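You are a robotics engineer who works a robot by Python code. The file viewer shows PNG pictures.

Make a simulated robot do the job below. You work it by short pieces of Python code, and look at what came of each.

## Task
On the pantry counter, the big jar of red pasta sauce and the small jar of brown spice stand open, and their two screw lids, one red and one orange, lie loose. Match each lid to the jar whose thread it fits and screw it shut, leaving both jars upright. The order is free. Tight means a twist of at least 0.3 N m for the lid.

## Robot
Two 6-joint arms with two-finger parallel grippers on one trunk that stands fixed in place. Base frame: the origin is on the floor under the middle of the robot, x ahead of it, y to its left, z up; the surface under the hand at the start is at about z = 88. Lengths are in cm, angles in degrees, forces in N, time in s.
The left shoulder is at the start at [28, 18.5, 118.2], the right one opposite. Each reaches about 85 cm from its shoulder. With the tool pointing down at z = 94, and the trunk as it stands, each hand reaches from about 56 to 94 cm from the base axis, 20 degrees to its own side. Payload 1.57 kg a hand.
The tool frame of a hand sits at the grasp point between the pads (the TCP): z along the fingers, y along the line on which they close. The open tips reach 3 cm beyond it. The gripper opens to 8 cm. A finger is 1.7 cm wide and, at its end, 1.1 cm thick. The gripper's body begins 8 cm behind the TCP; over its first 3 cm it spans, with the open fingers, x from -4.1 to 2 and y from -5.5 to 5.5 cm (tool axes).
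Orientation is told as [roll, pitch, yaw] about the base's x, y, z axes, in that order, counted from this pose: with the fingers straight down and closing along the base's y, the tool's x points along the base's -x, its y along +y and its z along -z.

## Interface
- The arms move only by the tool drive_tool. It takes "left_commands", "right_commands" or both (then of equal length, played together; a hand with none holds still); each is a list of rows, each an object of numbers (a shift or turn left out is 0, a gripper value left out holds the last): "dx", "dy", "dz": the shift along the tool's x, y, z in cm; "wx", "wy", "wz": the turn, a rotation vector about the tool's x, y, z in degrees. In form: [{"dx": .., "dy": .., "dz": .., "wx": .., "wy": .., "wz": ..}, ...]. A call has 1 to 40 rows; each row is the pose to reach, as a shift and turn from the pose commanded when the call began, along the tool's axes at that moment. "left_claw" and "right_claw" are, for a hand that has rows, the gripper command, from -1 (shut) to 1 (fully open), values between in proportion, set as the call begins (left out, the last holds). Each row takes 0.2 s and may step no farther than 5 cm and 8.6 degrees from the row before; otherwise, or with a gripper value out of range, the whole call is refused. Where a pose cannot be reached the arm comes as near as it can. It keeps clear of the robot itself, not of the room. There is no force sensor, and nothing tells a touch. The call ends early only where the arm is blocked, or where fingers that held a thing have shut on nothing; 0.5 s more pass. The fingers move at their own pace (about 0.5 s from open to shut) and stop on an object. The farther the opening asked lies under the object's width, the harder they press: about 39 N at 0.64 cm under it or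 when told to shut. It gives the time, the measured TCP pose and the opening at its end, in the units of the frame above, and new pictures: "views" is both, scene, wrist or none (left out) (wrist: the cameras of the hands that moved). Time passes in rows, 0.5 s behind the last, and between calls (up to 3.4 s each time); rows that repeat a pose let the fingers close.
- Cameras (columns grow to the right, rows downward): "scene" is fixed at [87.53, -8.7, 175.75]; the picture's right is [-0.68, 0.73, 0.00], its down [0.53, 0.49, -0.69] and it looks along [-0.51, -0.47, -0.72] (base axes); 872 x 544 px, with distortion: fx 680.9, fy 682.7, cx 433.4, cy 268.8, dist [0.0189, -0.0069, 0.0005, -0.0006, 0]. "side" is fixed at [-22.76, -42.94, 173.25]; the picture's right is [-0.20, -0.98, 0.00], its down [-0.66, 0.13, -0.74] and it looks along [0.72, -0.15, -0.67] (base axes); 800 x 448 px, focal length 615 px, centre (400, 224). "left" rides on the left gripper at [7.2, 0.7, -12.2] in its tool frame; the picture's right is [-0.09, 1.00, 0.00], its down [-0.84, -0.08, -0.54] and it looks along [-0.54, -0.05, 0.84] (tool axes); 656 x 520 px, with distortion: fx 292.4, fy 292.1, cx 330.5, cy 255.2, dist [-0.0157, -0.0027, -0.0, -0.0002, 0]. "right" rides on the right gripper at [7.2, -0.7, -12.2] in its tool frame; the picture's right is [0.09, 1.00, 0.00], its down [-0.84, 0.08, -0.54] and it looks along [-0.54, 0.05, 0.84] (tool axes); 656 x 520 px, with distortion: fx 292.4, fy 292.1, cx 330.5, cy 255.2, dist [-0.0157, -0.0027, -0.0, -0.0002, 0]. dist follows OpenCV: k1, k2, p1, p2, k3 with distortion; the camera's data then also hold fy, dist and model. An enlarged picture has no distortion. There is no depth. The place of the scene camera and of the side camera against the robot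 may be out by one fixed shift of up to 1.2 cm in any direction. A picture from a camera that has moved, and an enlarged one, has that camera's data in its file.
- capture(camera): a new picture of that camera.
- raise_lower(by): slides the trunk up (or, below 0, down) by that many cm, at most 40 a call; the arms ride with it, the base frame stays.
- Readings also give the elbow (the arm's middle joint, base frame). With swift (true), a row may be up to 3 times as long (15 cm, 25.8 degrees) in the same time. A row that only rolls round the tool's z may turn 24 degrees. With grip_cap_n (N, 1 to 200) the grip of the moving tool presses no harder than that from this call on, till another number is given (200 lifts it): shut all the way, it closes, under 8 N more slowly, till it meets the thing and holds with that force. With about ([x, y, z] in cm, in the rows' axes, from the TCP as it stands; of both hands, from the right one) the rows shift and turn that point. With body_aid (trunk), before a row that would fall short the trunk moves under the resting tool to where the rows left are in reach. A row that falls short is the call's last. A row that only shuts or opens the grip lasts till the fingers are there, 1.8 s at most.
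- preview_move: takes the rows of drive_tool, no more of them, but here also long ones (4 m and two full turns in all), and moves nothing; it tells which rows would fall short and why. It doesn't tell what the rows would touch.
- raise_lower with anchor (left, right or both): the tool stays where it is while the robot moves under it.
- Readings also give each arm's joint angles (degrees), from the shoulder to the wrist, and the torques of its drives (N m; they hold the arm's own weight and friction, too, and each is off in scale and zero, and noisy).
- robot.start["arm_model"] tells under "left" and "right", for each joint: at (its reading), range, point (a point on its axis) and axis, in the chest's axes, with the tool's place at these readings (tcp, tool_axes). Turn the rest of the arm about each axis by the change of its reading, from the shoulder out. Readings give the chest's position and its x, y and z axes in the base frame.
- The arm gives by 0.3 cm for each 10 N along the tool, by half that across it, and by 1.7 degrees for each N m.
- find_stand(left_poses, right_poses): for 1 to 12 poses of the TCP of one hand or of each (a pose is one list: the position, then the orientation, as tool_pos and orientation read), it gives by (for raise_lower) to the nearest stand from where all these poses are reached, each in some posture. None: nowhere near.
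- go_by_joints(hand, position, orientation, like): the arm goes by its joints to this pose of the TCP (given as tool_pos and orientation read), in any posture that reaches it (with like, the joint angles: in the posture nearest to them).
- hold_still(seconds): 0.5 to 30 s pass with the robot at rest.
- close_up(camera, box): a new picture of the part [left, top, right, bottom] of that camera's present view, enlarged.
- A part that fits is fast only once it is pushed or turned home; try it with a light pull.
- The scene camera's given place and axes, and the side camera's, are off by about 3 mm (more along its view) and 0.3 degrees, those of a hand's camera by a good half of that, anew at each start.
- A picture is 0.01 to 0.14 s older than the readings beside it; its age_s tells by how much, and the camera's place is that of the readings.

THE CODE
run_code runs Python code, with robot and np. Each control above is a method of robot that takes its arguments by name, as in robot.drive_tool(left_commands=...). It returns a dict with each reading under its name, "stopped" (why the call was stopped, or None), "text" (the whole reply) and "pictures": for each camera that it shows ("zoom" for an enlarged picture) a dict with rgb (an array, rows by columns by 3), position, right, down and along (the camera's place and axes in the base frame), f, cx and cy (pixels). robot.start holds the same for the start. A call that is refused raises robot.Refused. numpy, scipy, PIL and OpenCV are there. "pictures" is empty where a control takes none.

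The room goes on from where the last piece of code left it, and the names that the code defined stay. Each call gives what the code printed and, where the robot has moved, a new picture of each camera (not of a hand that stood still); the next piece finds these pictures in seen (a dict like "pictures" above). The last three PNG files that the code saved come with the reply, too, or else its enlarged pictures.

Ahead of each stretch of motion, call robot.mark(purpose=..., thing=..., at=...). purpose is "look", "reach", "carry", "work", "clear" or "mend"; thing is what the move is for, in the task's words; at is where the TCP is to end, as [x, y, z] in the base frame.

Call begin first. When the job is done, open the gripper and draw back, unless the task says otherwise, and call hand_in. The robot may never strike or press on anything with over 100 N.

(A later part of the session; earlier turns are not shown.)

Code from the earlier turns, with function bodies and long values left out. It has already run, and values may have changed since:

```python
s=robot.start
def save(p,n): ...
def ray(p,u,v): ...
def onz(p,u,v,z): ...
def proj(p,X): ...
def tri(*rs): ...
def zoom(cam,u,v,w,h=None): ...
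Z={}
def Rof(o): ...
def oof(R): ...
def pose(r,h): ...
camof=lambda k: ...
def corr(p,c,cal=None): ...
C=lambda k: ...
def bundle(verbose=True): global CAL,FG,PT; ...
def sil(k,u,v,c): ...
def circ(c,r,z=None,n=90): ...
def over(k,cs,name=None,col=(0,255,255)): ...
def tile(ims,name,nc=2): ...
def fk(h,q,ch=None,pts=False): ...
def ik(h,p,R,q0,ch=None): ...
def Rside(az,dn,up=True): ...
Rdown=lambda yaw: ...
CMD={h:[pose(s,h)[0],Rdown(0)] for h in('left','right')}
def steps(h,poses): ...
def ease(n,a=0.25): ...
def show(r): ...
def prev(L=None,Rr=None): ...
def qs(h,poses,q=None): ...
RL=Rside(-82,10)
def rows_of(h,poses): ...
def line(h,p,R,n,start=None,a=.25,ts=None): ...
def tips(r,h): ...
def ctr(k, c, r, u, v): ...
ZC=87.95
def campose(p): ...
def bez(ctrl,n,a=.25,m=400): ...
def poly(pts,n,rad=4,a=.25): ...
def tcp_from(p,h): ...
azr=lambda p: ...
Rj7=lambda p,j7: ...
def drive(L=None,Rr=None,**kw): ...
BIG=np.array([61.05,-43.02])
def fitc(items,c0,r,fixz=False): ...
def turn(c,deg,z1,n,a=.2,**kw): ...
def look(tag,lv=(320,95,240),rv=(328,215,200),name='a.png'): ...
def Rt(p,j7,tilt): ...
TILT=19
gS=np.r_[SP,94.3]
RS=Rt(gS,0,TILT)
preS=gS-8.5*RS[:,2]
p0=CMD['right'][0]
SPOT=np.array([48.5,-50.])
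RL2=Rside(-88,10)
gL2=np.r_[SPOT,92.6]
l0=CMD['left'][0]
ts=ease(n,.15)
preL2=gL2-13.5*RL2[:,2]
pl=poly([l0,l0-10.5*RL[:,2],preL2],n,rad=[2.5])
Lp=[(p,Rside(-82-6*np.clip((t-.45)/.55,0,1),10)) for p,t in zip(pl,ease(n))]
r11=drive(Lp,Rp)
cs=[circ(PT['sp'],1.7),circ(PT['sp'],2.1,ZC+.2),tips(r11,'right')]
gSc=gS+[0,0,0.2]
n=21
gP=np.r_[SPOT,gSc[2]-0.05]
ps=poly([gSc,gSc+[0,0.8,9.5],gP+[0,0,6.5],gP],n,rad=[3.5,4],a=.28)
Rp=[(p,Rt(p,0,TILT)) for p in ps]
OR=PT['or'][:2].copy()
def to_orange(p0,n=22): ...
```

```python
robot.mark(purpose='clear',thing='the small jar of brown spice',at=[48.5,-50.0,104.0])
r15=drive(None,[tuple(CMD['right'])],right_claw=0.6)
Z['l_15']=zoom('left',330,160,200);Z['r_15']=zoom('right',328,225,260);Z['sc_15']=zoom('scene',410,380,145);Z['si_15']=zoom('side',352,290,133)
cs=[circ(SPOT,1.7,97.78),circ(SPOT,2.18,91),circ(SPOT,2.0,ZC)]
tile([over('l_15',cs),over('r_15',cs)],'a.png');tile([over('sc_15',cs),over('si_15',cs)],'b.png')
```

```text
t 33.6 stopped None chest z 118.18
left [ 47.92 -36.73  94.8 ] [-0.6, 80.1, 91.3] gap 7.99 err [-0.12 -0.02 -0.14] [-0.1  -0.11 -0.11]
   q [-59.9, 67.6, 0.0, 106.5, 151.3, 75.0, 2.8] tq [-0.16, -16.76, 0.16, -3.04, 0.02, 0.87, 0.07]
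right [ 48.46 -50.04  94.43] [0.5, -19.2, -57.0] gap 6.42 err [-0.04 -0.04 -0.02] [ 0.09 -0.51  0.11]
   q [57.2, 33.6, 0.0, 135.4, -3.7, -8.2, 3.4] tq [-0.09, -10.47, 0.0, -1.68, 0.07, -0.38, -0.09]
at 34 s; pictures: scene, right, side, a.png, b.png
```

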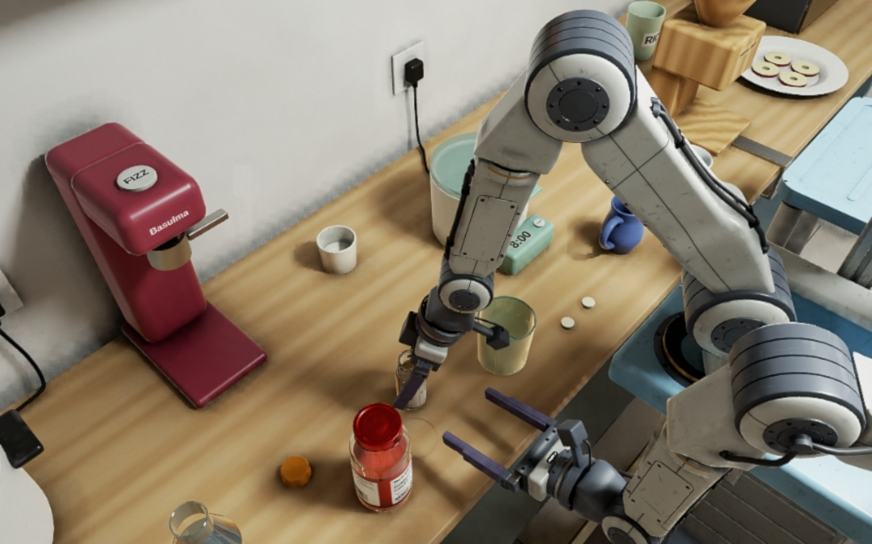

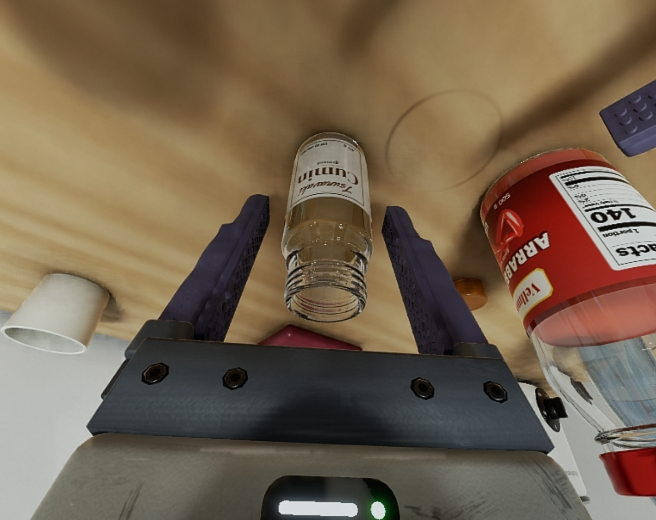

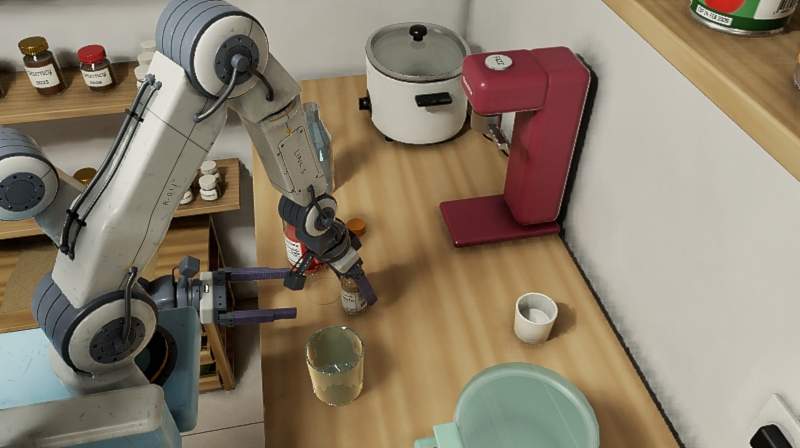

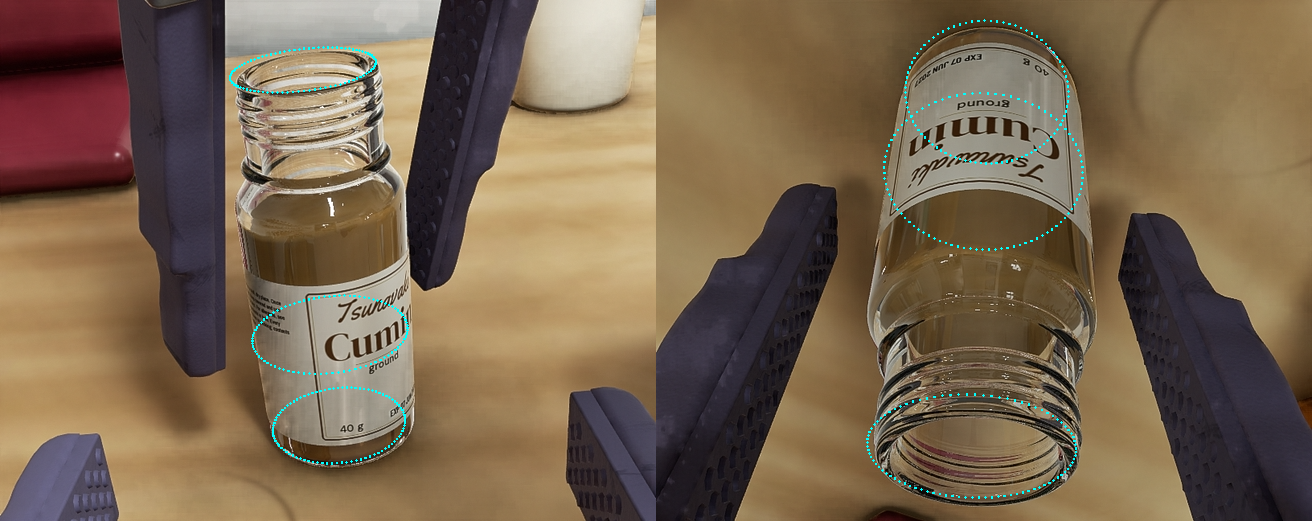

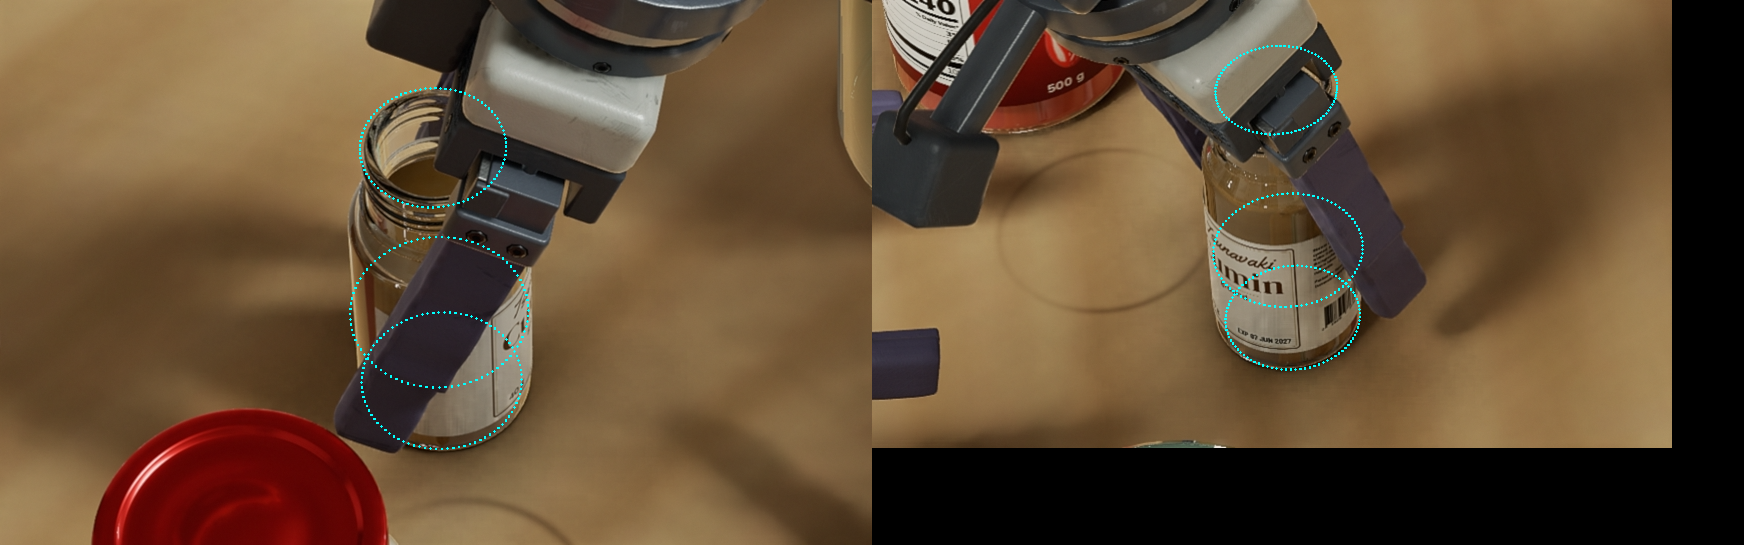

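```python
n=26;p0=CMD['right'][0]
ps=poly([p0,p0+[0,0,10.5],np.r_[58,-55,106],np.r_[OR,104],np.r_[OR,96.0]],n,rad=[2.0,5,4],a=.15)
ts=ease(n,.15);y0=azr(p0)
Rp=[(p,Rt(p,azr(p)-(y0+(111.5-y0)*t),TILT*(1-np.clip((t-.05)/.45,0,1)))) for p,t in zip(ps,ts)]
# finger clearance from the spice jar and the sauce jar
def clr(path,c,r,ztop,gap):
    o=[]
    for p,R in path:
        X=np.array([p+R@[a,b*(gap/2+t),z] for a in(-.85,0,.85) for b in(-1,1) for t in(0,1.5) for z in np.linspace(-8,3,12)])
        d=np.hypot(np.maximum(np.linalg.norm(X[:,:2]-c,axis=1)-r,0),np.maximum(X[:,2]-ztop,0));o.append(round(float(d.min()),1))
    return o
print(steps('right',Rp),clr(Rp,SPOT,2.2,97.8,6.4),clr(Rp,BIG,3.8,104.2,6.4));print(qs('right',Rp)[::3])
gL2=np.array([48.53,-49.97,92.7])
Lp=[tuple(CMD['left'])]*8+line('left',gL2,RL2,n-8,a=.35)
assert min(clr(Rp,SPOT,2.2,97.8,6.4))>0.6
robot.mark(purpose='reach',thing='orange lid (right hand) and the small spice jar (left hand)',at=[68.0,-53.0,91.4])
r16=drive(Lp,Rp,left_claw=0.65)
Z['r_16']=zoom('right',328,200,200);Z['l_16']=zoom('left',325,150,240);Z['si_16']=zoom('side',356,220,133)
cs=[circ(PT['or'],1.9),circ(PT['or'],1.97,ZC),tips(r16,'right'),circ([48.43,-49.97],1.65,97.78)]
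tile([over('r_16',cs),over('l_16',cs)],'a.png');over('si_16',cs,'b.png');print(tcp_from(Z['r_16'],'right')[0])
```

```text
(np.float64(1.6915735387790392), np.float64(7.856450984339193)) [1.0, 0.9, 0.8, 0.7, 0.7, 0.6, 1.8, 3.3, 4.0, 4.2, 4.6, 5.0, 5.6, 6.3, 7.2, 8.1, 9.2, 10.4, 11.5, 12.4, 12.7, 12.8, 12.9, 13.0, 13.1, 13.1] [5.8, 5.8, 5.8, 5.8, 6.0, 6.2, 6.7, 6.8, 6.2, 5.7, 5.4, 5.1, 4.9, 4.6, 4.4, 4.2, 4.1, 4.1, 4.4, 4.9, 5.4, 6.0, 6.6, 6.9, 7.1, 7.2]
[[  56.96   33.11    0.    135.32   -0.07   -7.42   -0.93    0.  ]
 [  56.96   27.08    0.    134.02    0.28    1.72  -15.93    0.  ]
 [  56.96   20.06    0.    127.83    0.01   20.65  -38.53    0.  ]
 [  54.39   23.64    0.    114.08    0.     36.57  -58.81    0.  ]
 [  51.18   32.45    0.     97.16   -0.     50.4   -78.46    0.  ]
 [  46.91   38.27    0.     87.18   -0.     54.56  -97.05    0.  ]
 [  42.36   43.93    0.     79.18   -0.     56.89 -115.36    0.  ]
 [  40.76   49.82    0.     77.2     0.     52.98 -136.63    0.  ]
 [  40.76   53.14    0.     77.66    0.     49.22 -151.29    0.  ]]
Traceback (most recent call last):
  File "code32", line 16, in <module>
    assert min(clr(Rp,SPOT,2.2,97.8,6.4))>0.6
           ^^^^^^^^^^^^^^^^^^^^^^^^^^^^^^^^^^
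AssertionError
at 34 s; pictures: none, as the robot has not moved
```

```python
n=27
ps=poly([p0,p0+[0,0,10.5],np.r_[58,-55,106],np.r_[OR,104],np.r_[OR,96.0]],n,rad=[2.0,5,4],a=.1)
ts=np.r_[np.zeros(3),ease(n-3,.13)]
Rp=[(p,Rt(p,azr(p)-(y0+(111.5-y0)*t),TILT*(1-np.clip(t/.45,0,1)))) for p,t in zip(ps,ts)]
print(steps('right',Rp),clr(Rp,SPOT,2.2,97.8,6.4),min(clr(Rp,BIG,3.8,104.2,6.4)))
Lp=[tuple(CMD['left'])]*9+line('left',gL2,RL2,n-9,a=.35)
assert min(clr(Rp,SPOT,2.2,97.8,6.4))>0.7
robot.mark(purpose='reach',thing='orange lid (right hand) and the small spice jar (left hand)',at=[68.0,-53.0,91.4])
r16=drive(Lp,Rp,left_claw=0.65)
Z['r_16']=zoom('right',328,200,200);Z['l_16']=zoom('left',325,150,240);Z['si_16']=zoom('side',356,220,133)
cs=[circ(PT['or'],1.9),circ(PT['or'],1.97,ZC),tips(r16,'right'),circ([48.43,-49.97],1.65,97.78)]
tile([over('r_16',cs),over('l_16',cs)],'a.png');over('si_16',cs,'b.png');print(tcp_from(Z['r_16'],'right')[0])
```

```text
(np.float64(1.5364977770574768), np.float64(8.314426921802397)) [1.0, 1.0, 1.0, 1.0, 0.9, 1.0, 2.1, 3.4, 4.0, 4.3, 4.7, 5.3, 5.8, 6.4, 7.0, 7.7, 8.5, 9.4, 10.4, 11.4, 12.2, 12.7, 12.8, 12.8, 13.0, 13.1, 13.1] 3.6
t 39.4 stopped None chest z 118.17
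left [ 48.38 -50.02  92.73] [-0.5, 80.3, 91.4] gap 6.49 err [-0.15 -0.05  0.03] [-0.3  -0.09 -0.11]
   q [-67.0, 80.2, 0.0, 70.4, 153.7, 53.1, 12.7] tq [-0.29, -18.82, 0.47, -6.0, 0.2, 0.76, 0.06]
right [ 68.23 -52.84  95.98] [0.0, 0.1, 111.6] gap 6.42 err [ 0.22  0.13 -0.02] [-0.09 -0.04  0.1 ]
   q [40.6, 53.2, 0.0, 77.8, 0.0, 48.9, -152.2] tq [-0.09, -15.01, 0.35, -4.35, 0.09, -0.08, -0.09]
[ 68.03 -52.93  96.06]
at 39 s; pictures: scene, right, left, side, a.png, b.png
```

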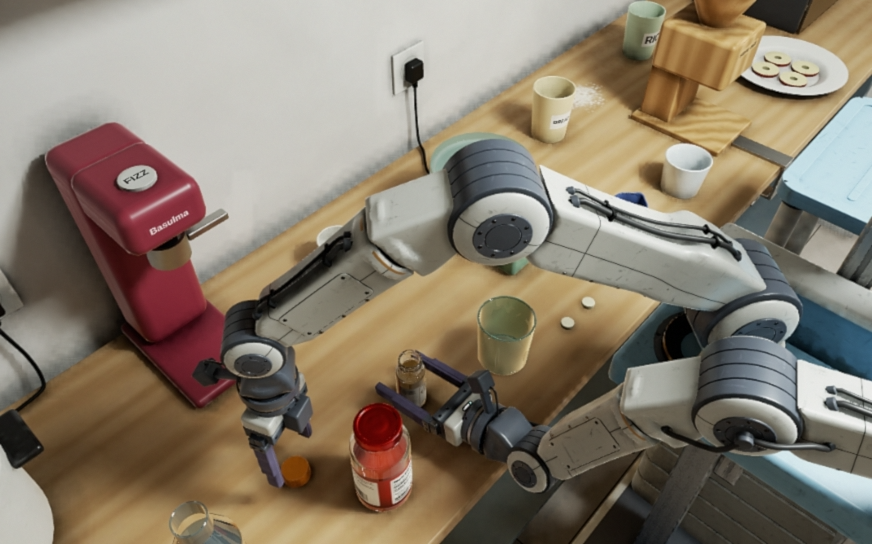

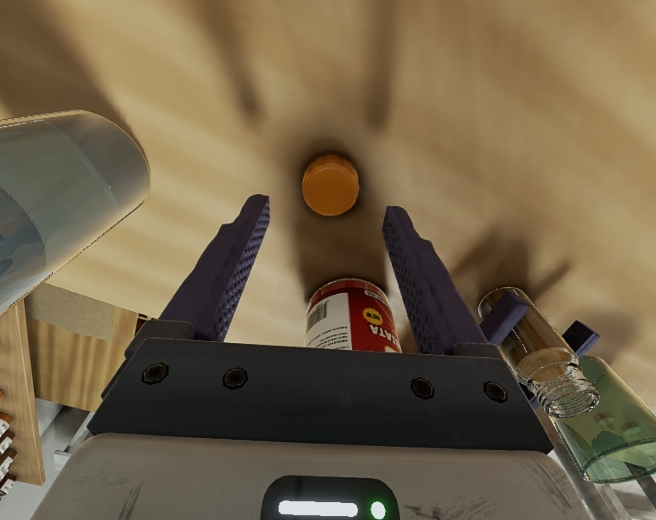

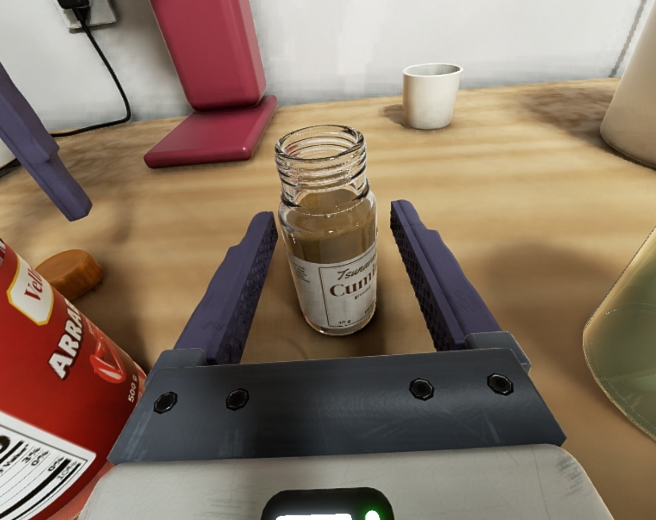

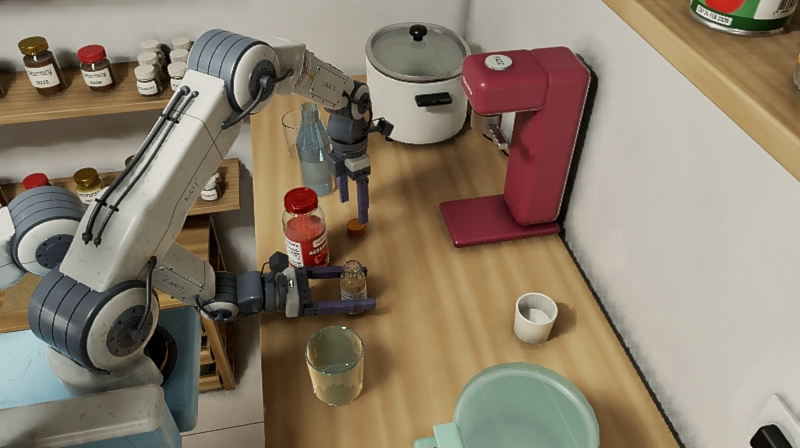

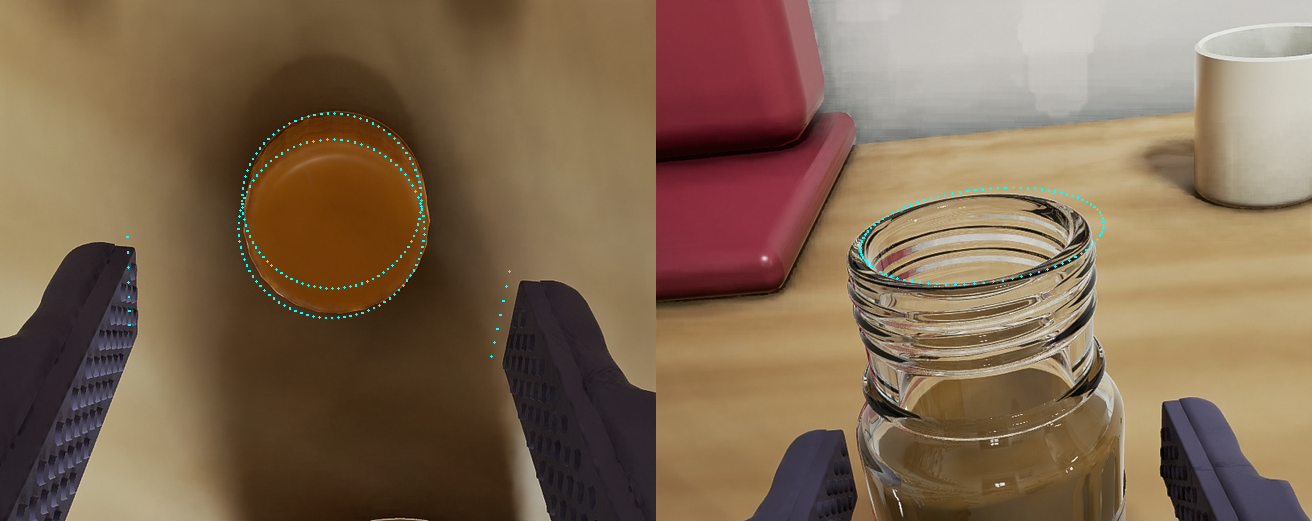

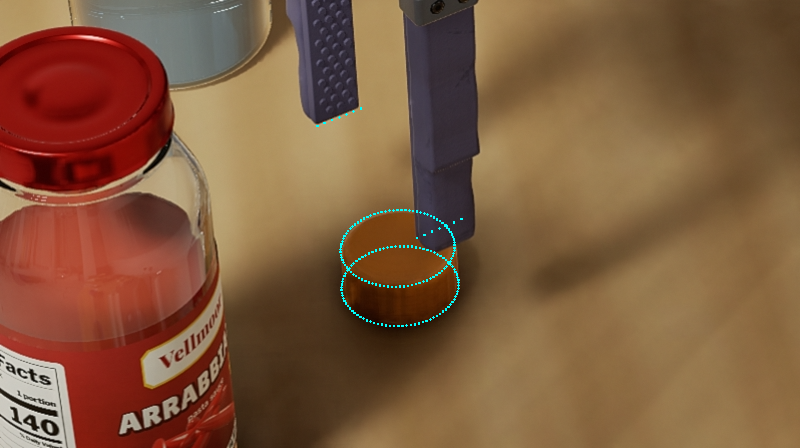

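```python
def toolcam(k):
    h=camof(k);q0=C('r_f1' if h=='right' else 'l_f1');p,R=pose(s,h);q=dict(Z[k])
    q['position']=R.T@(q0['position']-p)
    for a in('right','down','along'):q[a]=R.T@q0[a]
    return q
print('red lid in tool when held',onz(toolcam('r_red4'),327,226,91.27-89.2))
q=toolcam('r_16');e=proj(q,circ([0,0,6.32],1.88));print(e.min(0),e.max(0))
e=proj(q,circ([0,0,8.05],1.97));print(e.min(0),e.max(0))
o=onz(q,335.5,228,6.32);print('orange in tool',o,CMD['right'][1]@o)
q=toolcam('l_16');print('tips',proj(q,[[.83,-3.32,3.08],[.83,3.32,3.08]]))
oo,d=ray(q,317,241);up=RL2.T@[0,0,1];t=(97.72-92.7-oo@up)/(d@up);print('mouth rel left tcp',RL2@(oo+t*d))
```

```text
red lid in tool when held [ 0.48 -0.02  2.07]
[234.41 147.57] [419.33 324.18]
[237.18 119.43] [417.45 294.59]
orange in tool [0.28 0.15 6.32] [-0.04 -0.31 -6.32]
tips [[187.42 430.63]
 [506.13 402.91]]
mouth rel left tcp [ 0.06 -0.49  5.02]
at 39 s; pictures: none, as the robot has not moved
```

```python
q=toolcam('r_red4');e=proj(q,circ([0,0,2.07],2.92));print(e.min(0),e.max(0));e=proj(q,circ([0,0,3.32],3.02));print(e.min(0),e.max(0),'obs 151..501, top 39, bottom 387')
q=toolcam('r_16');print(proj(q,[[a*.83,b*3.29,3.08] for a in(1,-1) for b in(-1,1)]),'obs (135,248) (520,281) (138,333) (503,367)')
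pp,RR=fk('right',r16['right_joint angles'],np.array(r16['chest position']));print(pp,CMD['right'][0])
over('r_16',[],'a.png')
```

```text
[148.38  76.13] [502.11 396.2 ]
[154.24  46.77] [497.28 363.31] obs 151..501, top 39, bottom 387
[[135.77 246.98]
 [520.44 280.77]
 [137.6  335.23]
 [502.27 365.48]] obs (135,248) (520,281) (138,333) (503,367)
[ 68.12 -52.87  96.09] [ 68.01 -52.97  96.  ]
at 39 s; pictures: a.png
```

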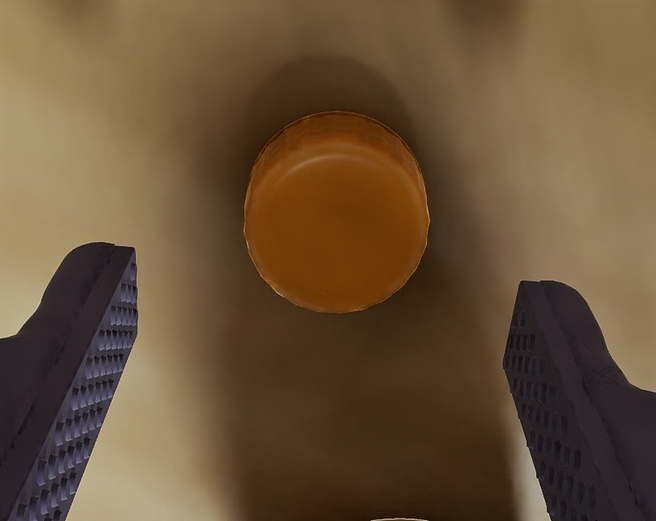

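```python
CMD['right'][0]=CMD['right'][0]+[0.09,0.12,0.0]
r17=drive(None,line('right',np.r_[OR,91.35],Rdown(111.5),5,a=.4),right_claw=0.35)
r18=drive([tuple(CMD['left'])],[tuple(CMD['right'])],left_claw=-1,right_claw=-1,grip_cap_n=32)
look('18',lv=(325,150,240),rv=(328,215,200))
q=toolcam('r_18');e=proj(q,circ([0,0,1.62],1.88));print(e.min(0),e.max(0));e=proj(q,circ([0,0,3.35],1.97));print(e.min(0),e.max(0))
Z['sc_18']=zoom('scene',410,380,145);Z['si_18']=zoom('side',352,290,133)
cs=[circ([48.43,-49.97],1.68,97.75)]
tile([over('sc_18',cs),over('si_18',cs)],'b.png')
```

```text
t 40.9 stopped None chest z 118.17
left [ 48.4  -50.    92.73] [-0.6, 80.0, 91.4] gap 6.49 err [-0.13 -0.03  0.03] [ 0.   -0.1  -0.01]
   q [-67.0, 80.2, 0.0, 70.4, 153.7, 53.1, 12.6] tq [-0.49, -18.92, 0.27, -6.12, 0.12, 0.84, 0.0]
right [ 68.04 -53.03  91.36] [0.0, 0.1, 111.6] gap 5.46 err [ 0.03 -0.06  0.01] [-0.09 -0.04  0.1 ]
   q [40.8, 58.5, 0.0, 77.2, 0.0, 44.1, -152.5] tq [-0.39, -15.58, 0.35, -4.31, 0.1, -0.05, -0.08]
t 41.8 stopped None chest z 118.18
left [ 48.42 -50.02  92.7 ] [-0.5, 80.0, 91.5] gap 4.24 err [-0.11 -0.05  0.  ] [ 0.   -0.09 -0.01]
   q [-66.9, 80.3, 0.0, 70.2, 153.7, 53.1, 12.7] tq [-0.42, -18.56, 0.5, -5.9, 0.17, 0.79, 0.07]
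right [ 68.05 -53.05  91.34] [0.0, 0.1, 111.7] gap 3.78 err [ 0.04 -0.08 -0.01] [-0.09 -0.04  0.2 ]
   q [40.8, 58.6, 0.0, 77.1, 0.0, 44.2, -152.5] tq [-0.17, -15.3, 0.1, -4.13, 0.06, -0.05, -0.03]
cam tcp [ 67.94 -53.03  91.31] [  0.     0.17 111.66]
[209.   186.67] [441.44 394.73]
[214.6  143.65] [437.24 348.62]
at 42 s; pictures: scene, right, left, side, a.png, b.png
```

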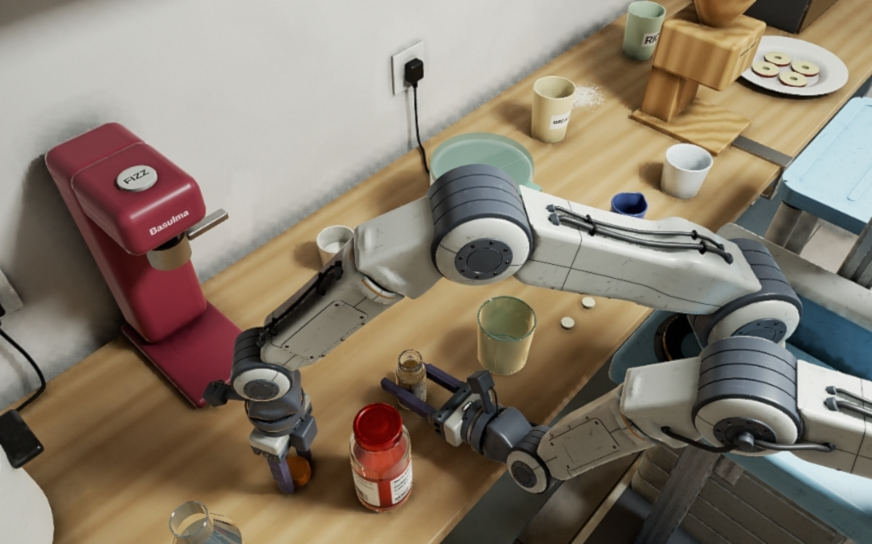

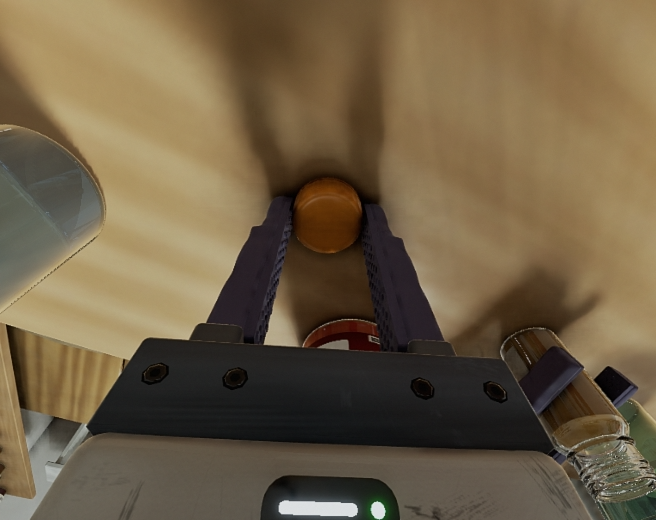

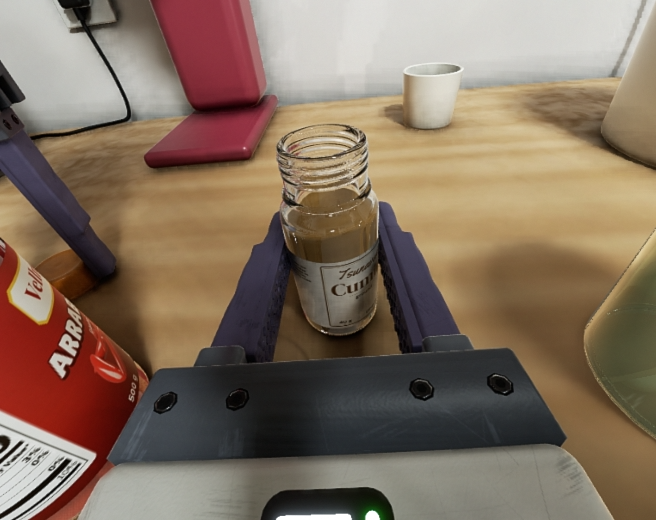

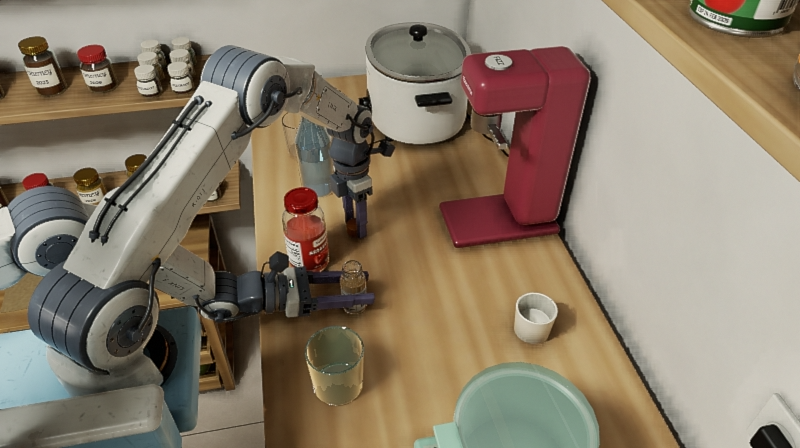

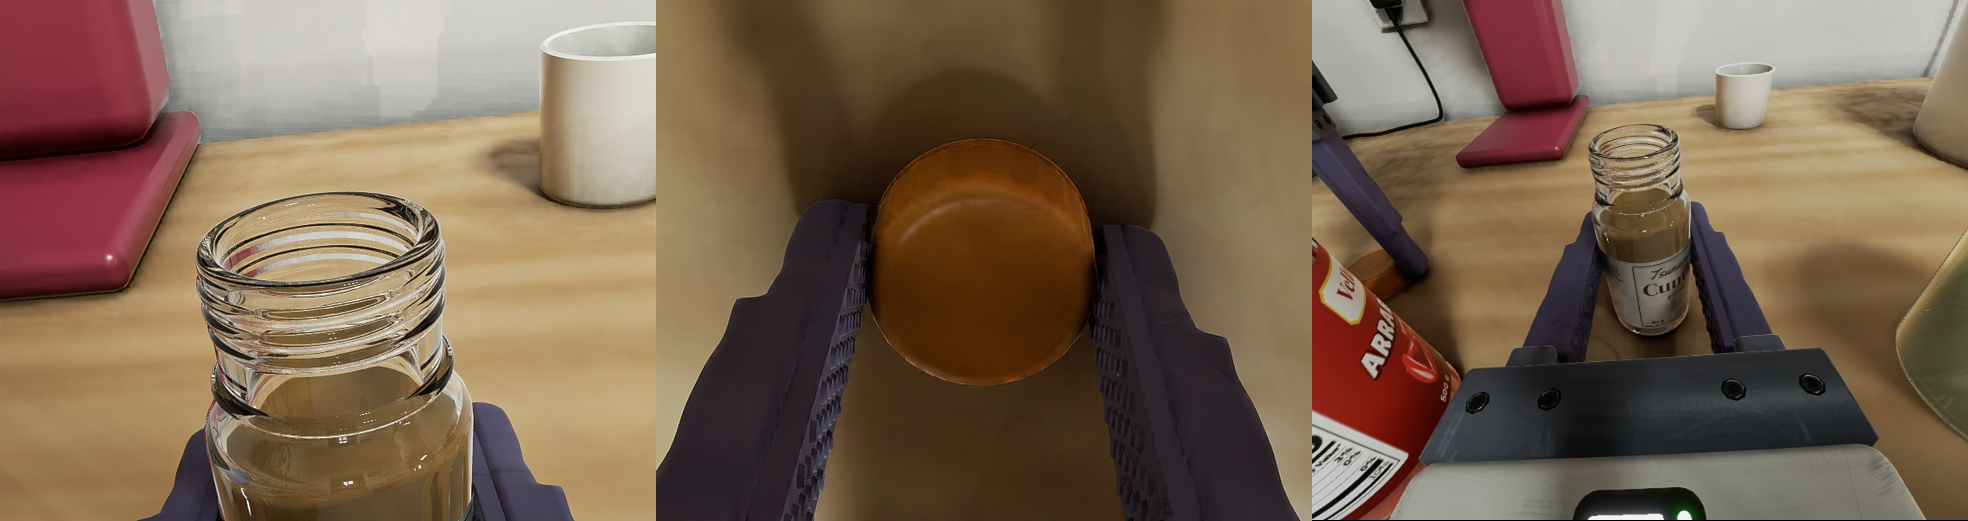

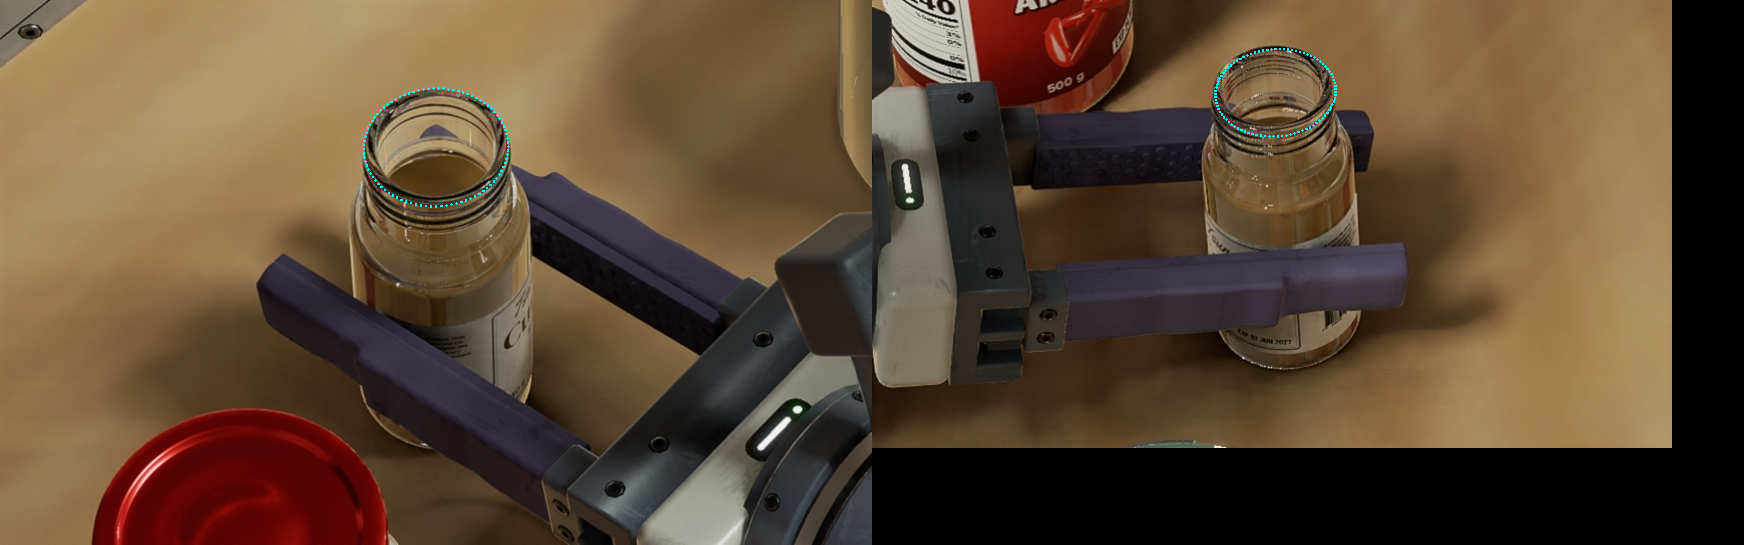

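```python
SJ=np.array([48.43,-49.97]);p0=CMD['right'][0];n=15
ps=poly([p0,np.r_[p0[0],p0[1]-0.5,103.8],np.r_[SJ,104.0],np.r_[SJ,102.0]],n,rad=[6,2.5],a=.28)
Y1=azr(SJ)+168.5;print(Y1)
Rp=[(p,Rdown(Y1)) for p in ps];print(steps('right',Rp),min(clr(Rp,BIG,3.8,104.2,3.9)))
robot.mark(purpose='carry',thing='orange lid onto the small jar of brown spice',at=[48.43,-49.97,100.3])
r19=drive(None,Rp,grip_cap_n=28)
look('19',lv=(325,120,240),rv=(328,215,200))
Z['sc_19']=zoom('scene',410,365,145);Z['si_19']=zoom('side',352,275,133)
cs=[circ(SJ,1.68,97.75),circ(SJ,1.97,102-3.38)]
tile([over('sc_19',cs),over('si_19',cs)],'b.png');over('l_19',cs,'c.png')
```

```text
111.49121820285544
(np.float64(2.8905777677240807), np.float64(0.008781797144570435)) 2.9
t 45.3 stopped None chest z 118.18
left [ 48.39 -50.01  92.7 ] [-0.4, 80.2, 91.5] gap 4.24 err [-0.14 -0.04  0.  ] [-0.2  -0.07 -0.11]
   q [-67.0, 80.3, 0.0, 70.3, 153.7, 53.1, 12.7] tq [0.05, -18.36, 0.53, -5.58, 0.03, 0.66, 0.05]
right [ 48.41 -50.05 102.02] [-0.1, 0.2, 111.7] gap 3.88 err [-0.02 -0.08  0.02] [-0.15 -0.17  0.21]
   q [57.2, 26.0, 0.0, 118.4, 0.1, 35.3, -168.9] tq [-0.38, -9.86, 0.04, -3.53, 0.1, -0.11, -0.08]
cam tcp [ 48.28 -50.09 101.91] [ -0.02   0.18 111.74]
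at 45 s; pictures: scene, right, side, a.png, b.png, c.png
```

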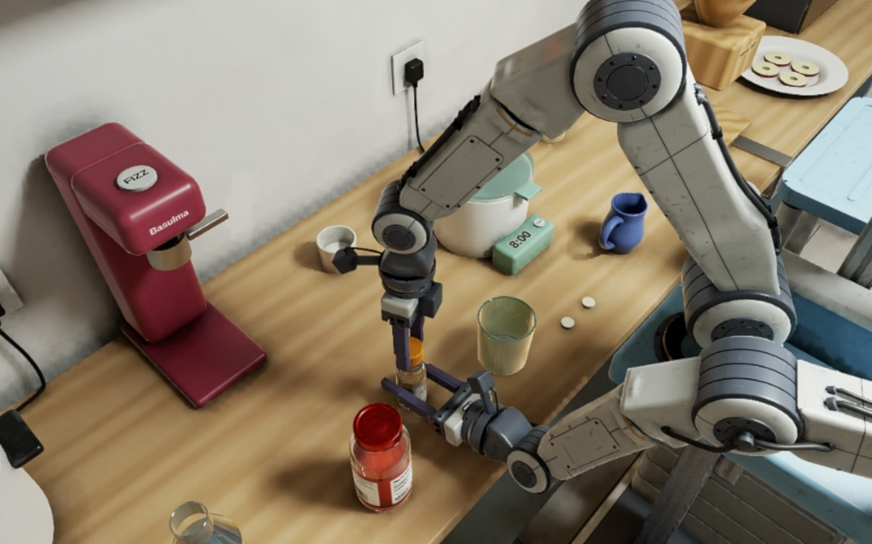

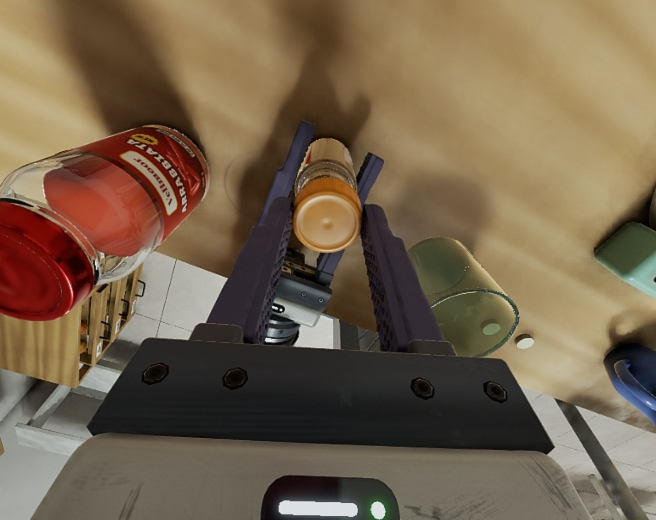

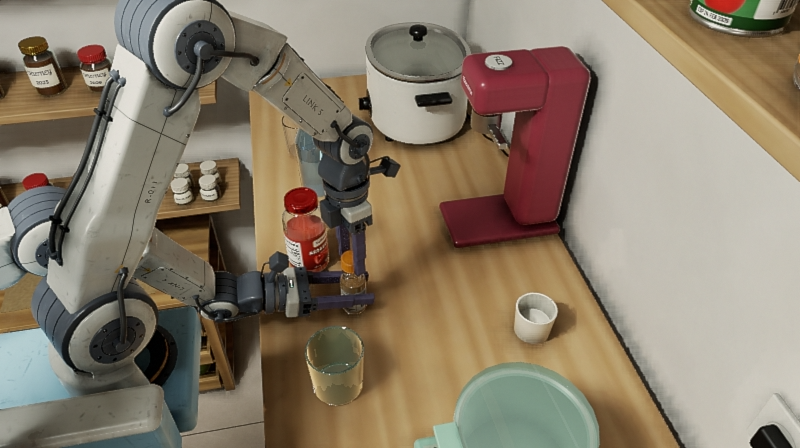

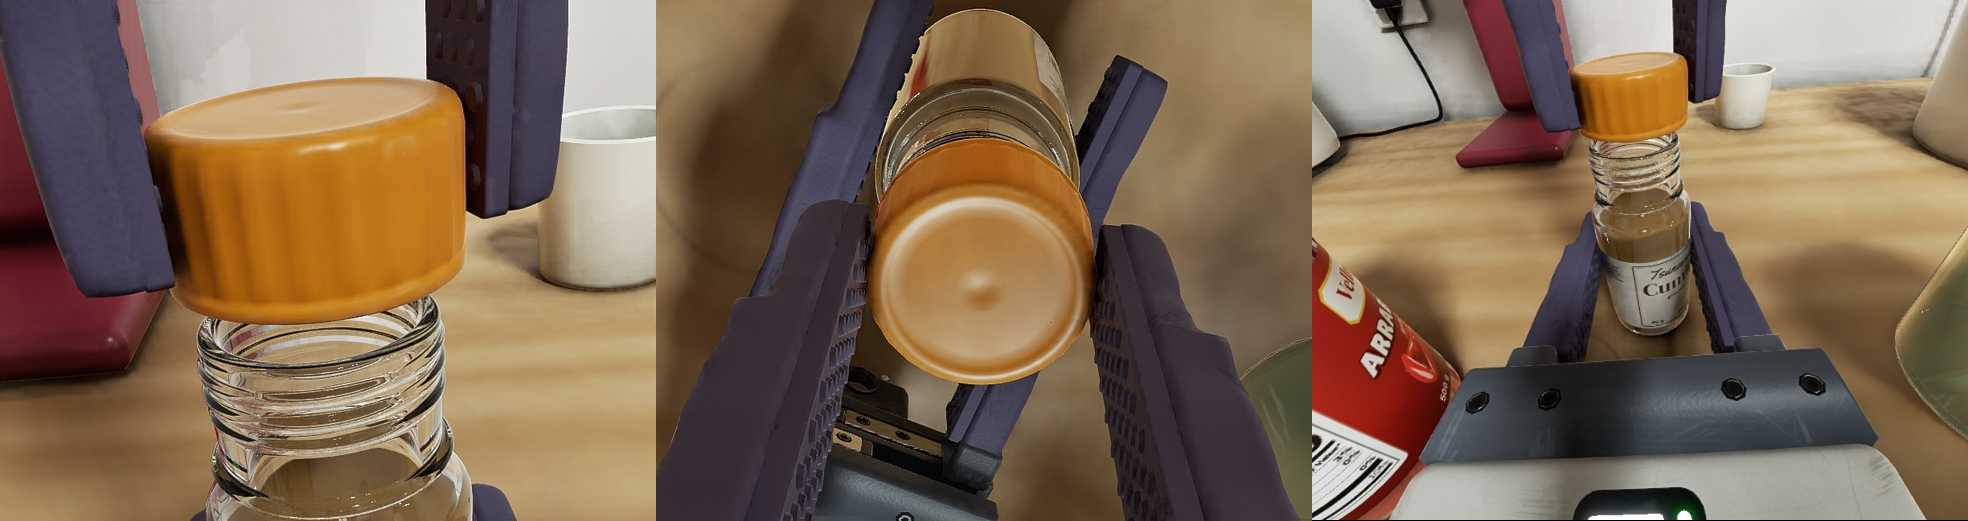

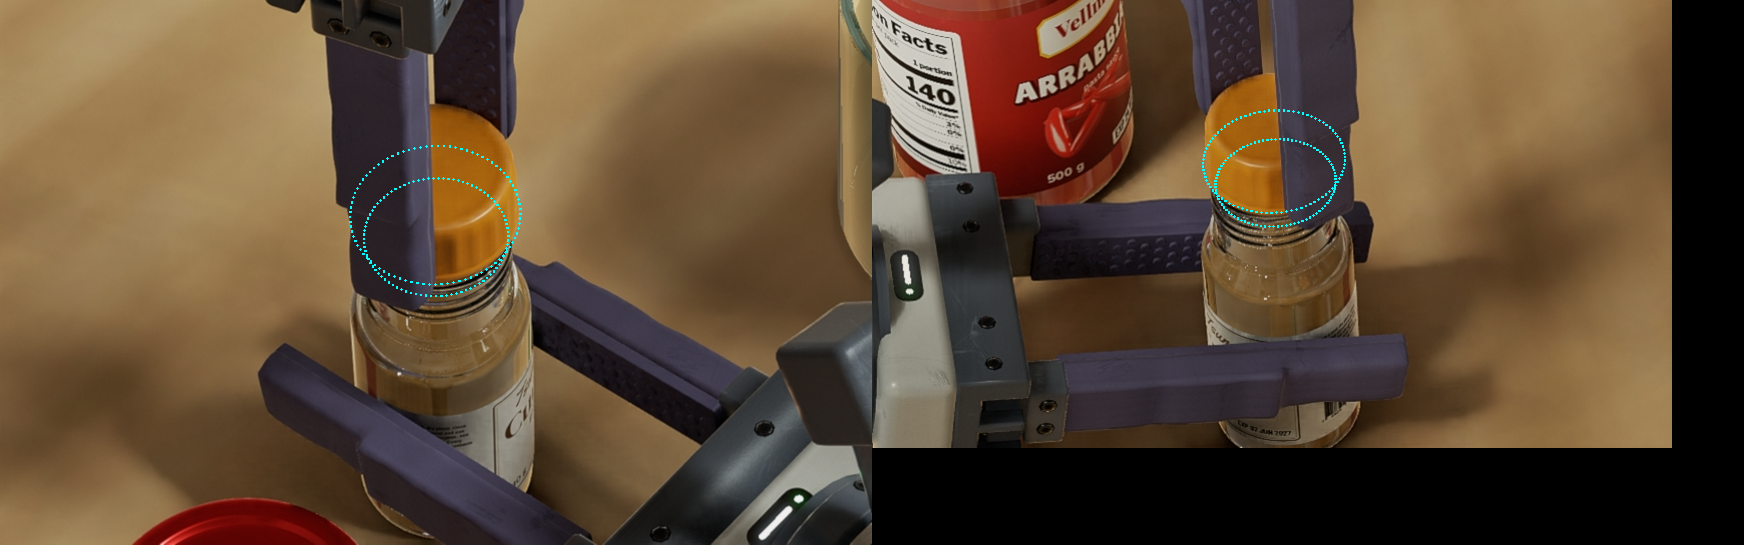

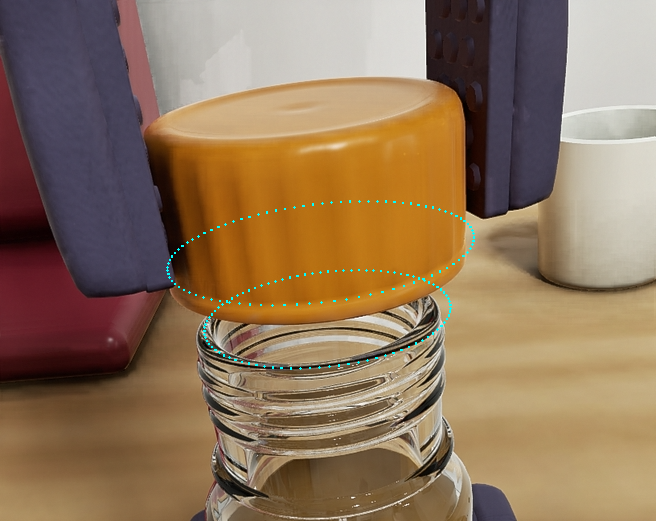

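```python
SJc=np.array([48.46,-49.91])
r20=drive(None,[(np.r_[SJc,z],Rdown(Y1)) for z in(101.7,101.25,100.8,100.4,100.15)])
look('20',lv=(325,120,240),rv=(328,215,200))
```

```text
t 46.9 stopped None chest z 118.16
left [ 48.38 -50.02  92.71] [-0.9, 80.2, 91.2] gap 4.24 err [-0.15 -0.05  0.01] [-0.2  -0.16  0.09]
   q [-67.0, 80.3, 0.0, 70.2, 153.7, 53.0, 12.7] tq [-0.76, -18.12, 0.31, -5.63, -0.01, 0.72, 0.07]
right [ 48.42 -50.   100.44] [0.1, 0.5, 111.7] gap 3.83 err [-0.04 -0.09  0.29] [-0.5  -0.09  0.21]
   q [57.0, 28.2, 0.0, 119.1, -0.1, 32.2, -168.5] tq [-0.11, -7.74, -0.02, -2.67, -0.05, -0.35, 0.01]
cam tcp [ 48.33 -50.03 100.32] [  0.05   0.42 111.59]
at 47 s; pictures: scene, right, side, a.png
```

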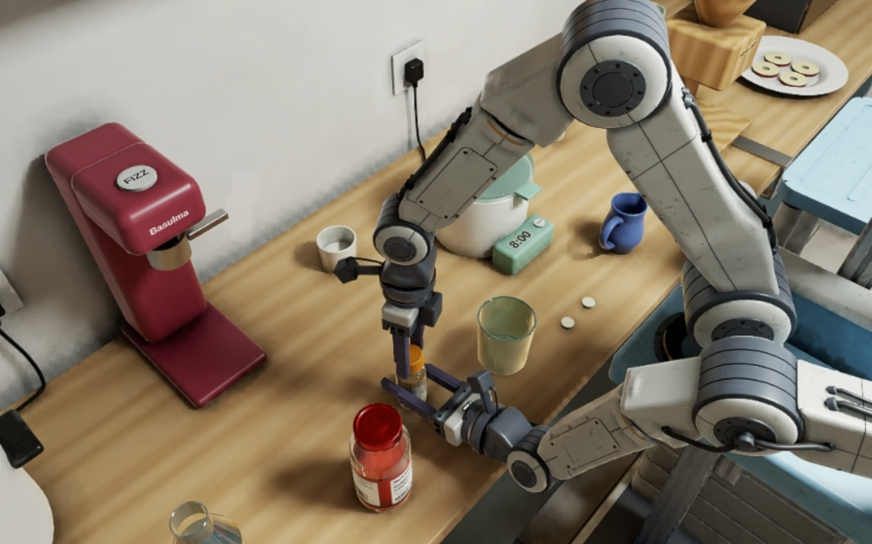

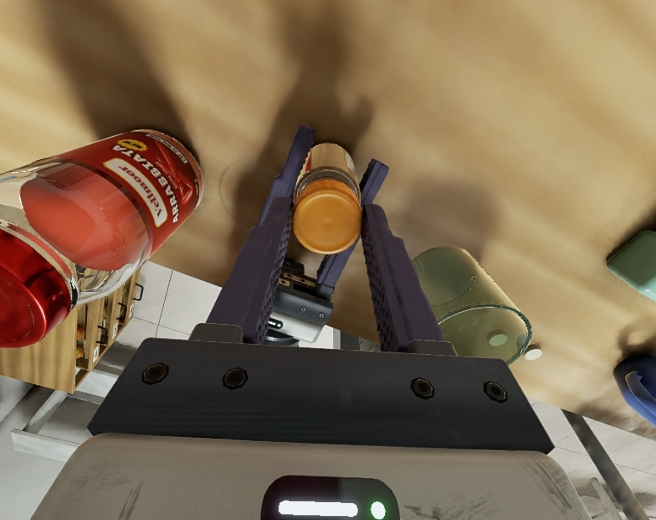

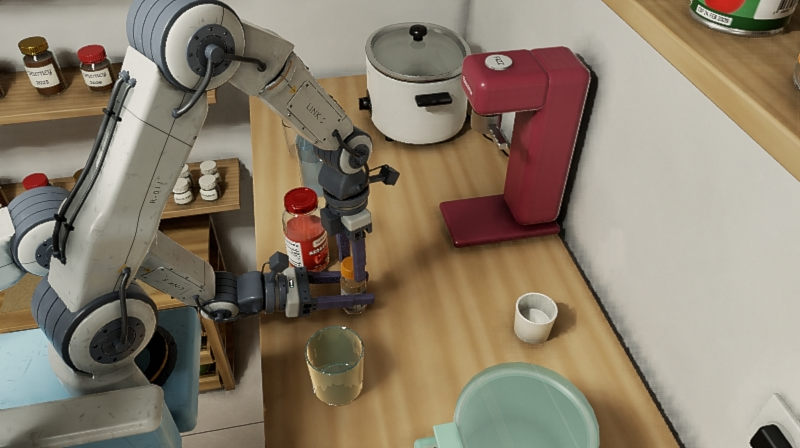

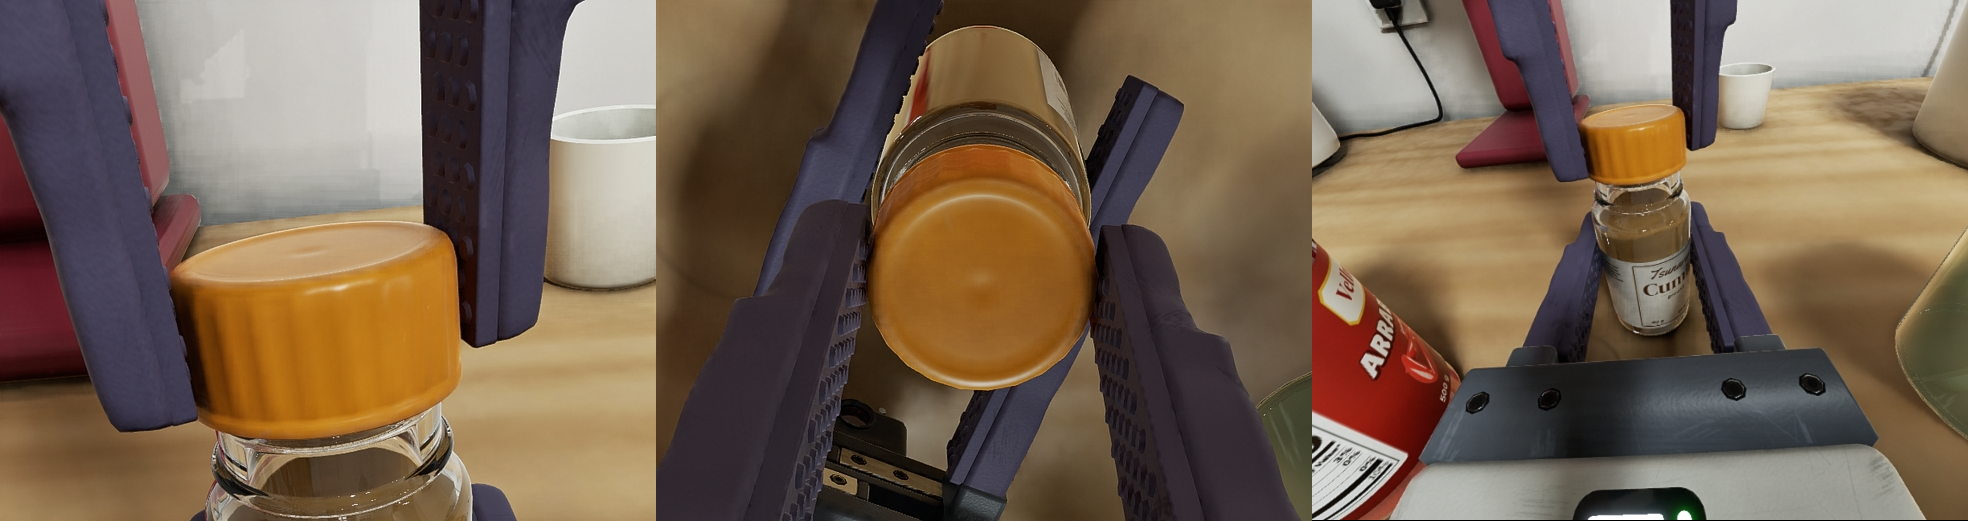

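```python
robot.mark(purpose='work',thing='screw the orange lid shut on the small spice jar',at=[48.45,-49.93,99.9])
r21=turn(SJc,262,99.95,15)
look('21',lv=(325,120,240),rv=(328,215,200))
```

```text
t 50.3 stopped None chest z 118.18
left [ 48.39 -50.03  92.71] [0.0, 80.3, 92.0] gap 4.24 err [-0.14 -0.06  0.01] [-0.3  -0.01 -0.  ]
   q [-67.0, 80.4, 0.0, 70.1, 153.6, 53.0, 12.9] tq [-0.35, -18.7, 0.44, -5.75, -0.04, 0.84, 0.02]
right [ 48.43 -50.   100.39] [0.1, 0.6, -150.4] gap 3.82 err [-0.03 -0.09  0.44] [ 0.21 -0.57  0.11]
   q [57.3, 28.5, 0.0, 118.8, 1.0, 32.5, 92.2] tq [0.04, -6.93, 0.3, -2.09, -0.28, -0.68, -0.01]
cam tcp [ 48.39 -50.11 100.18] [   0.13    0.46 -150.33]
at 50 s; pictures: scene, right, side, a.png
```

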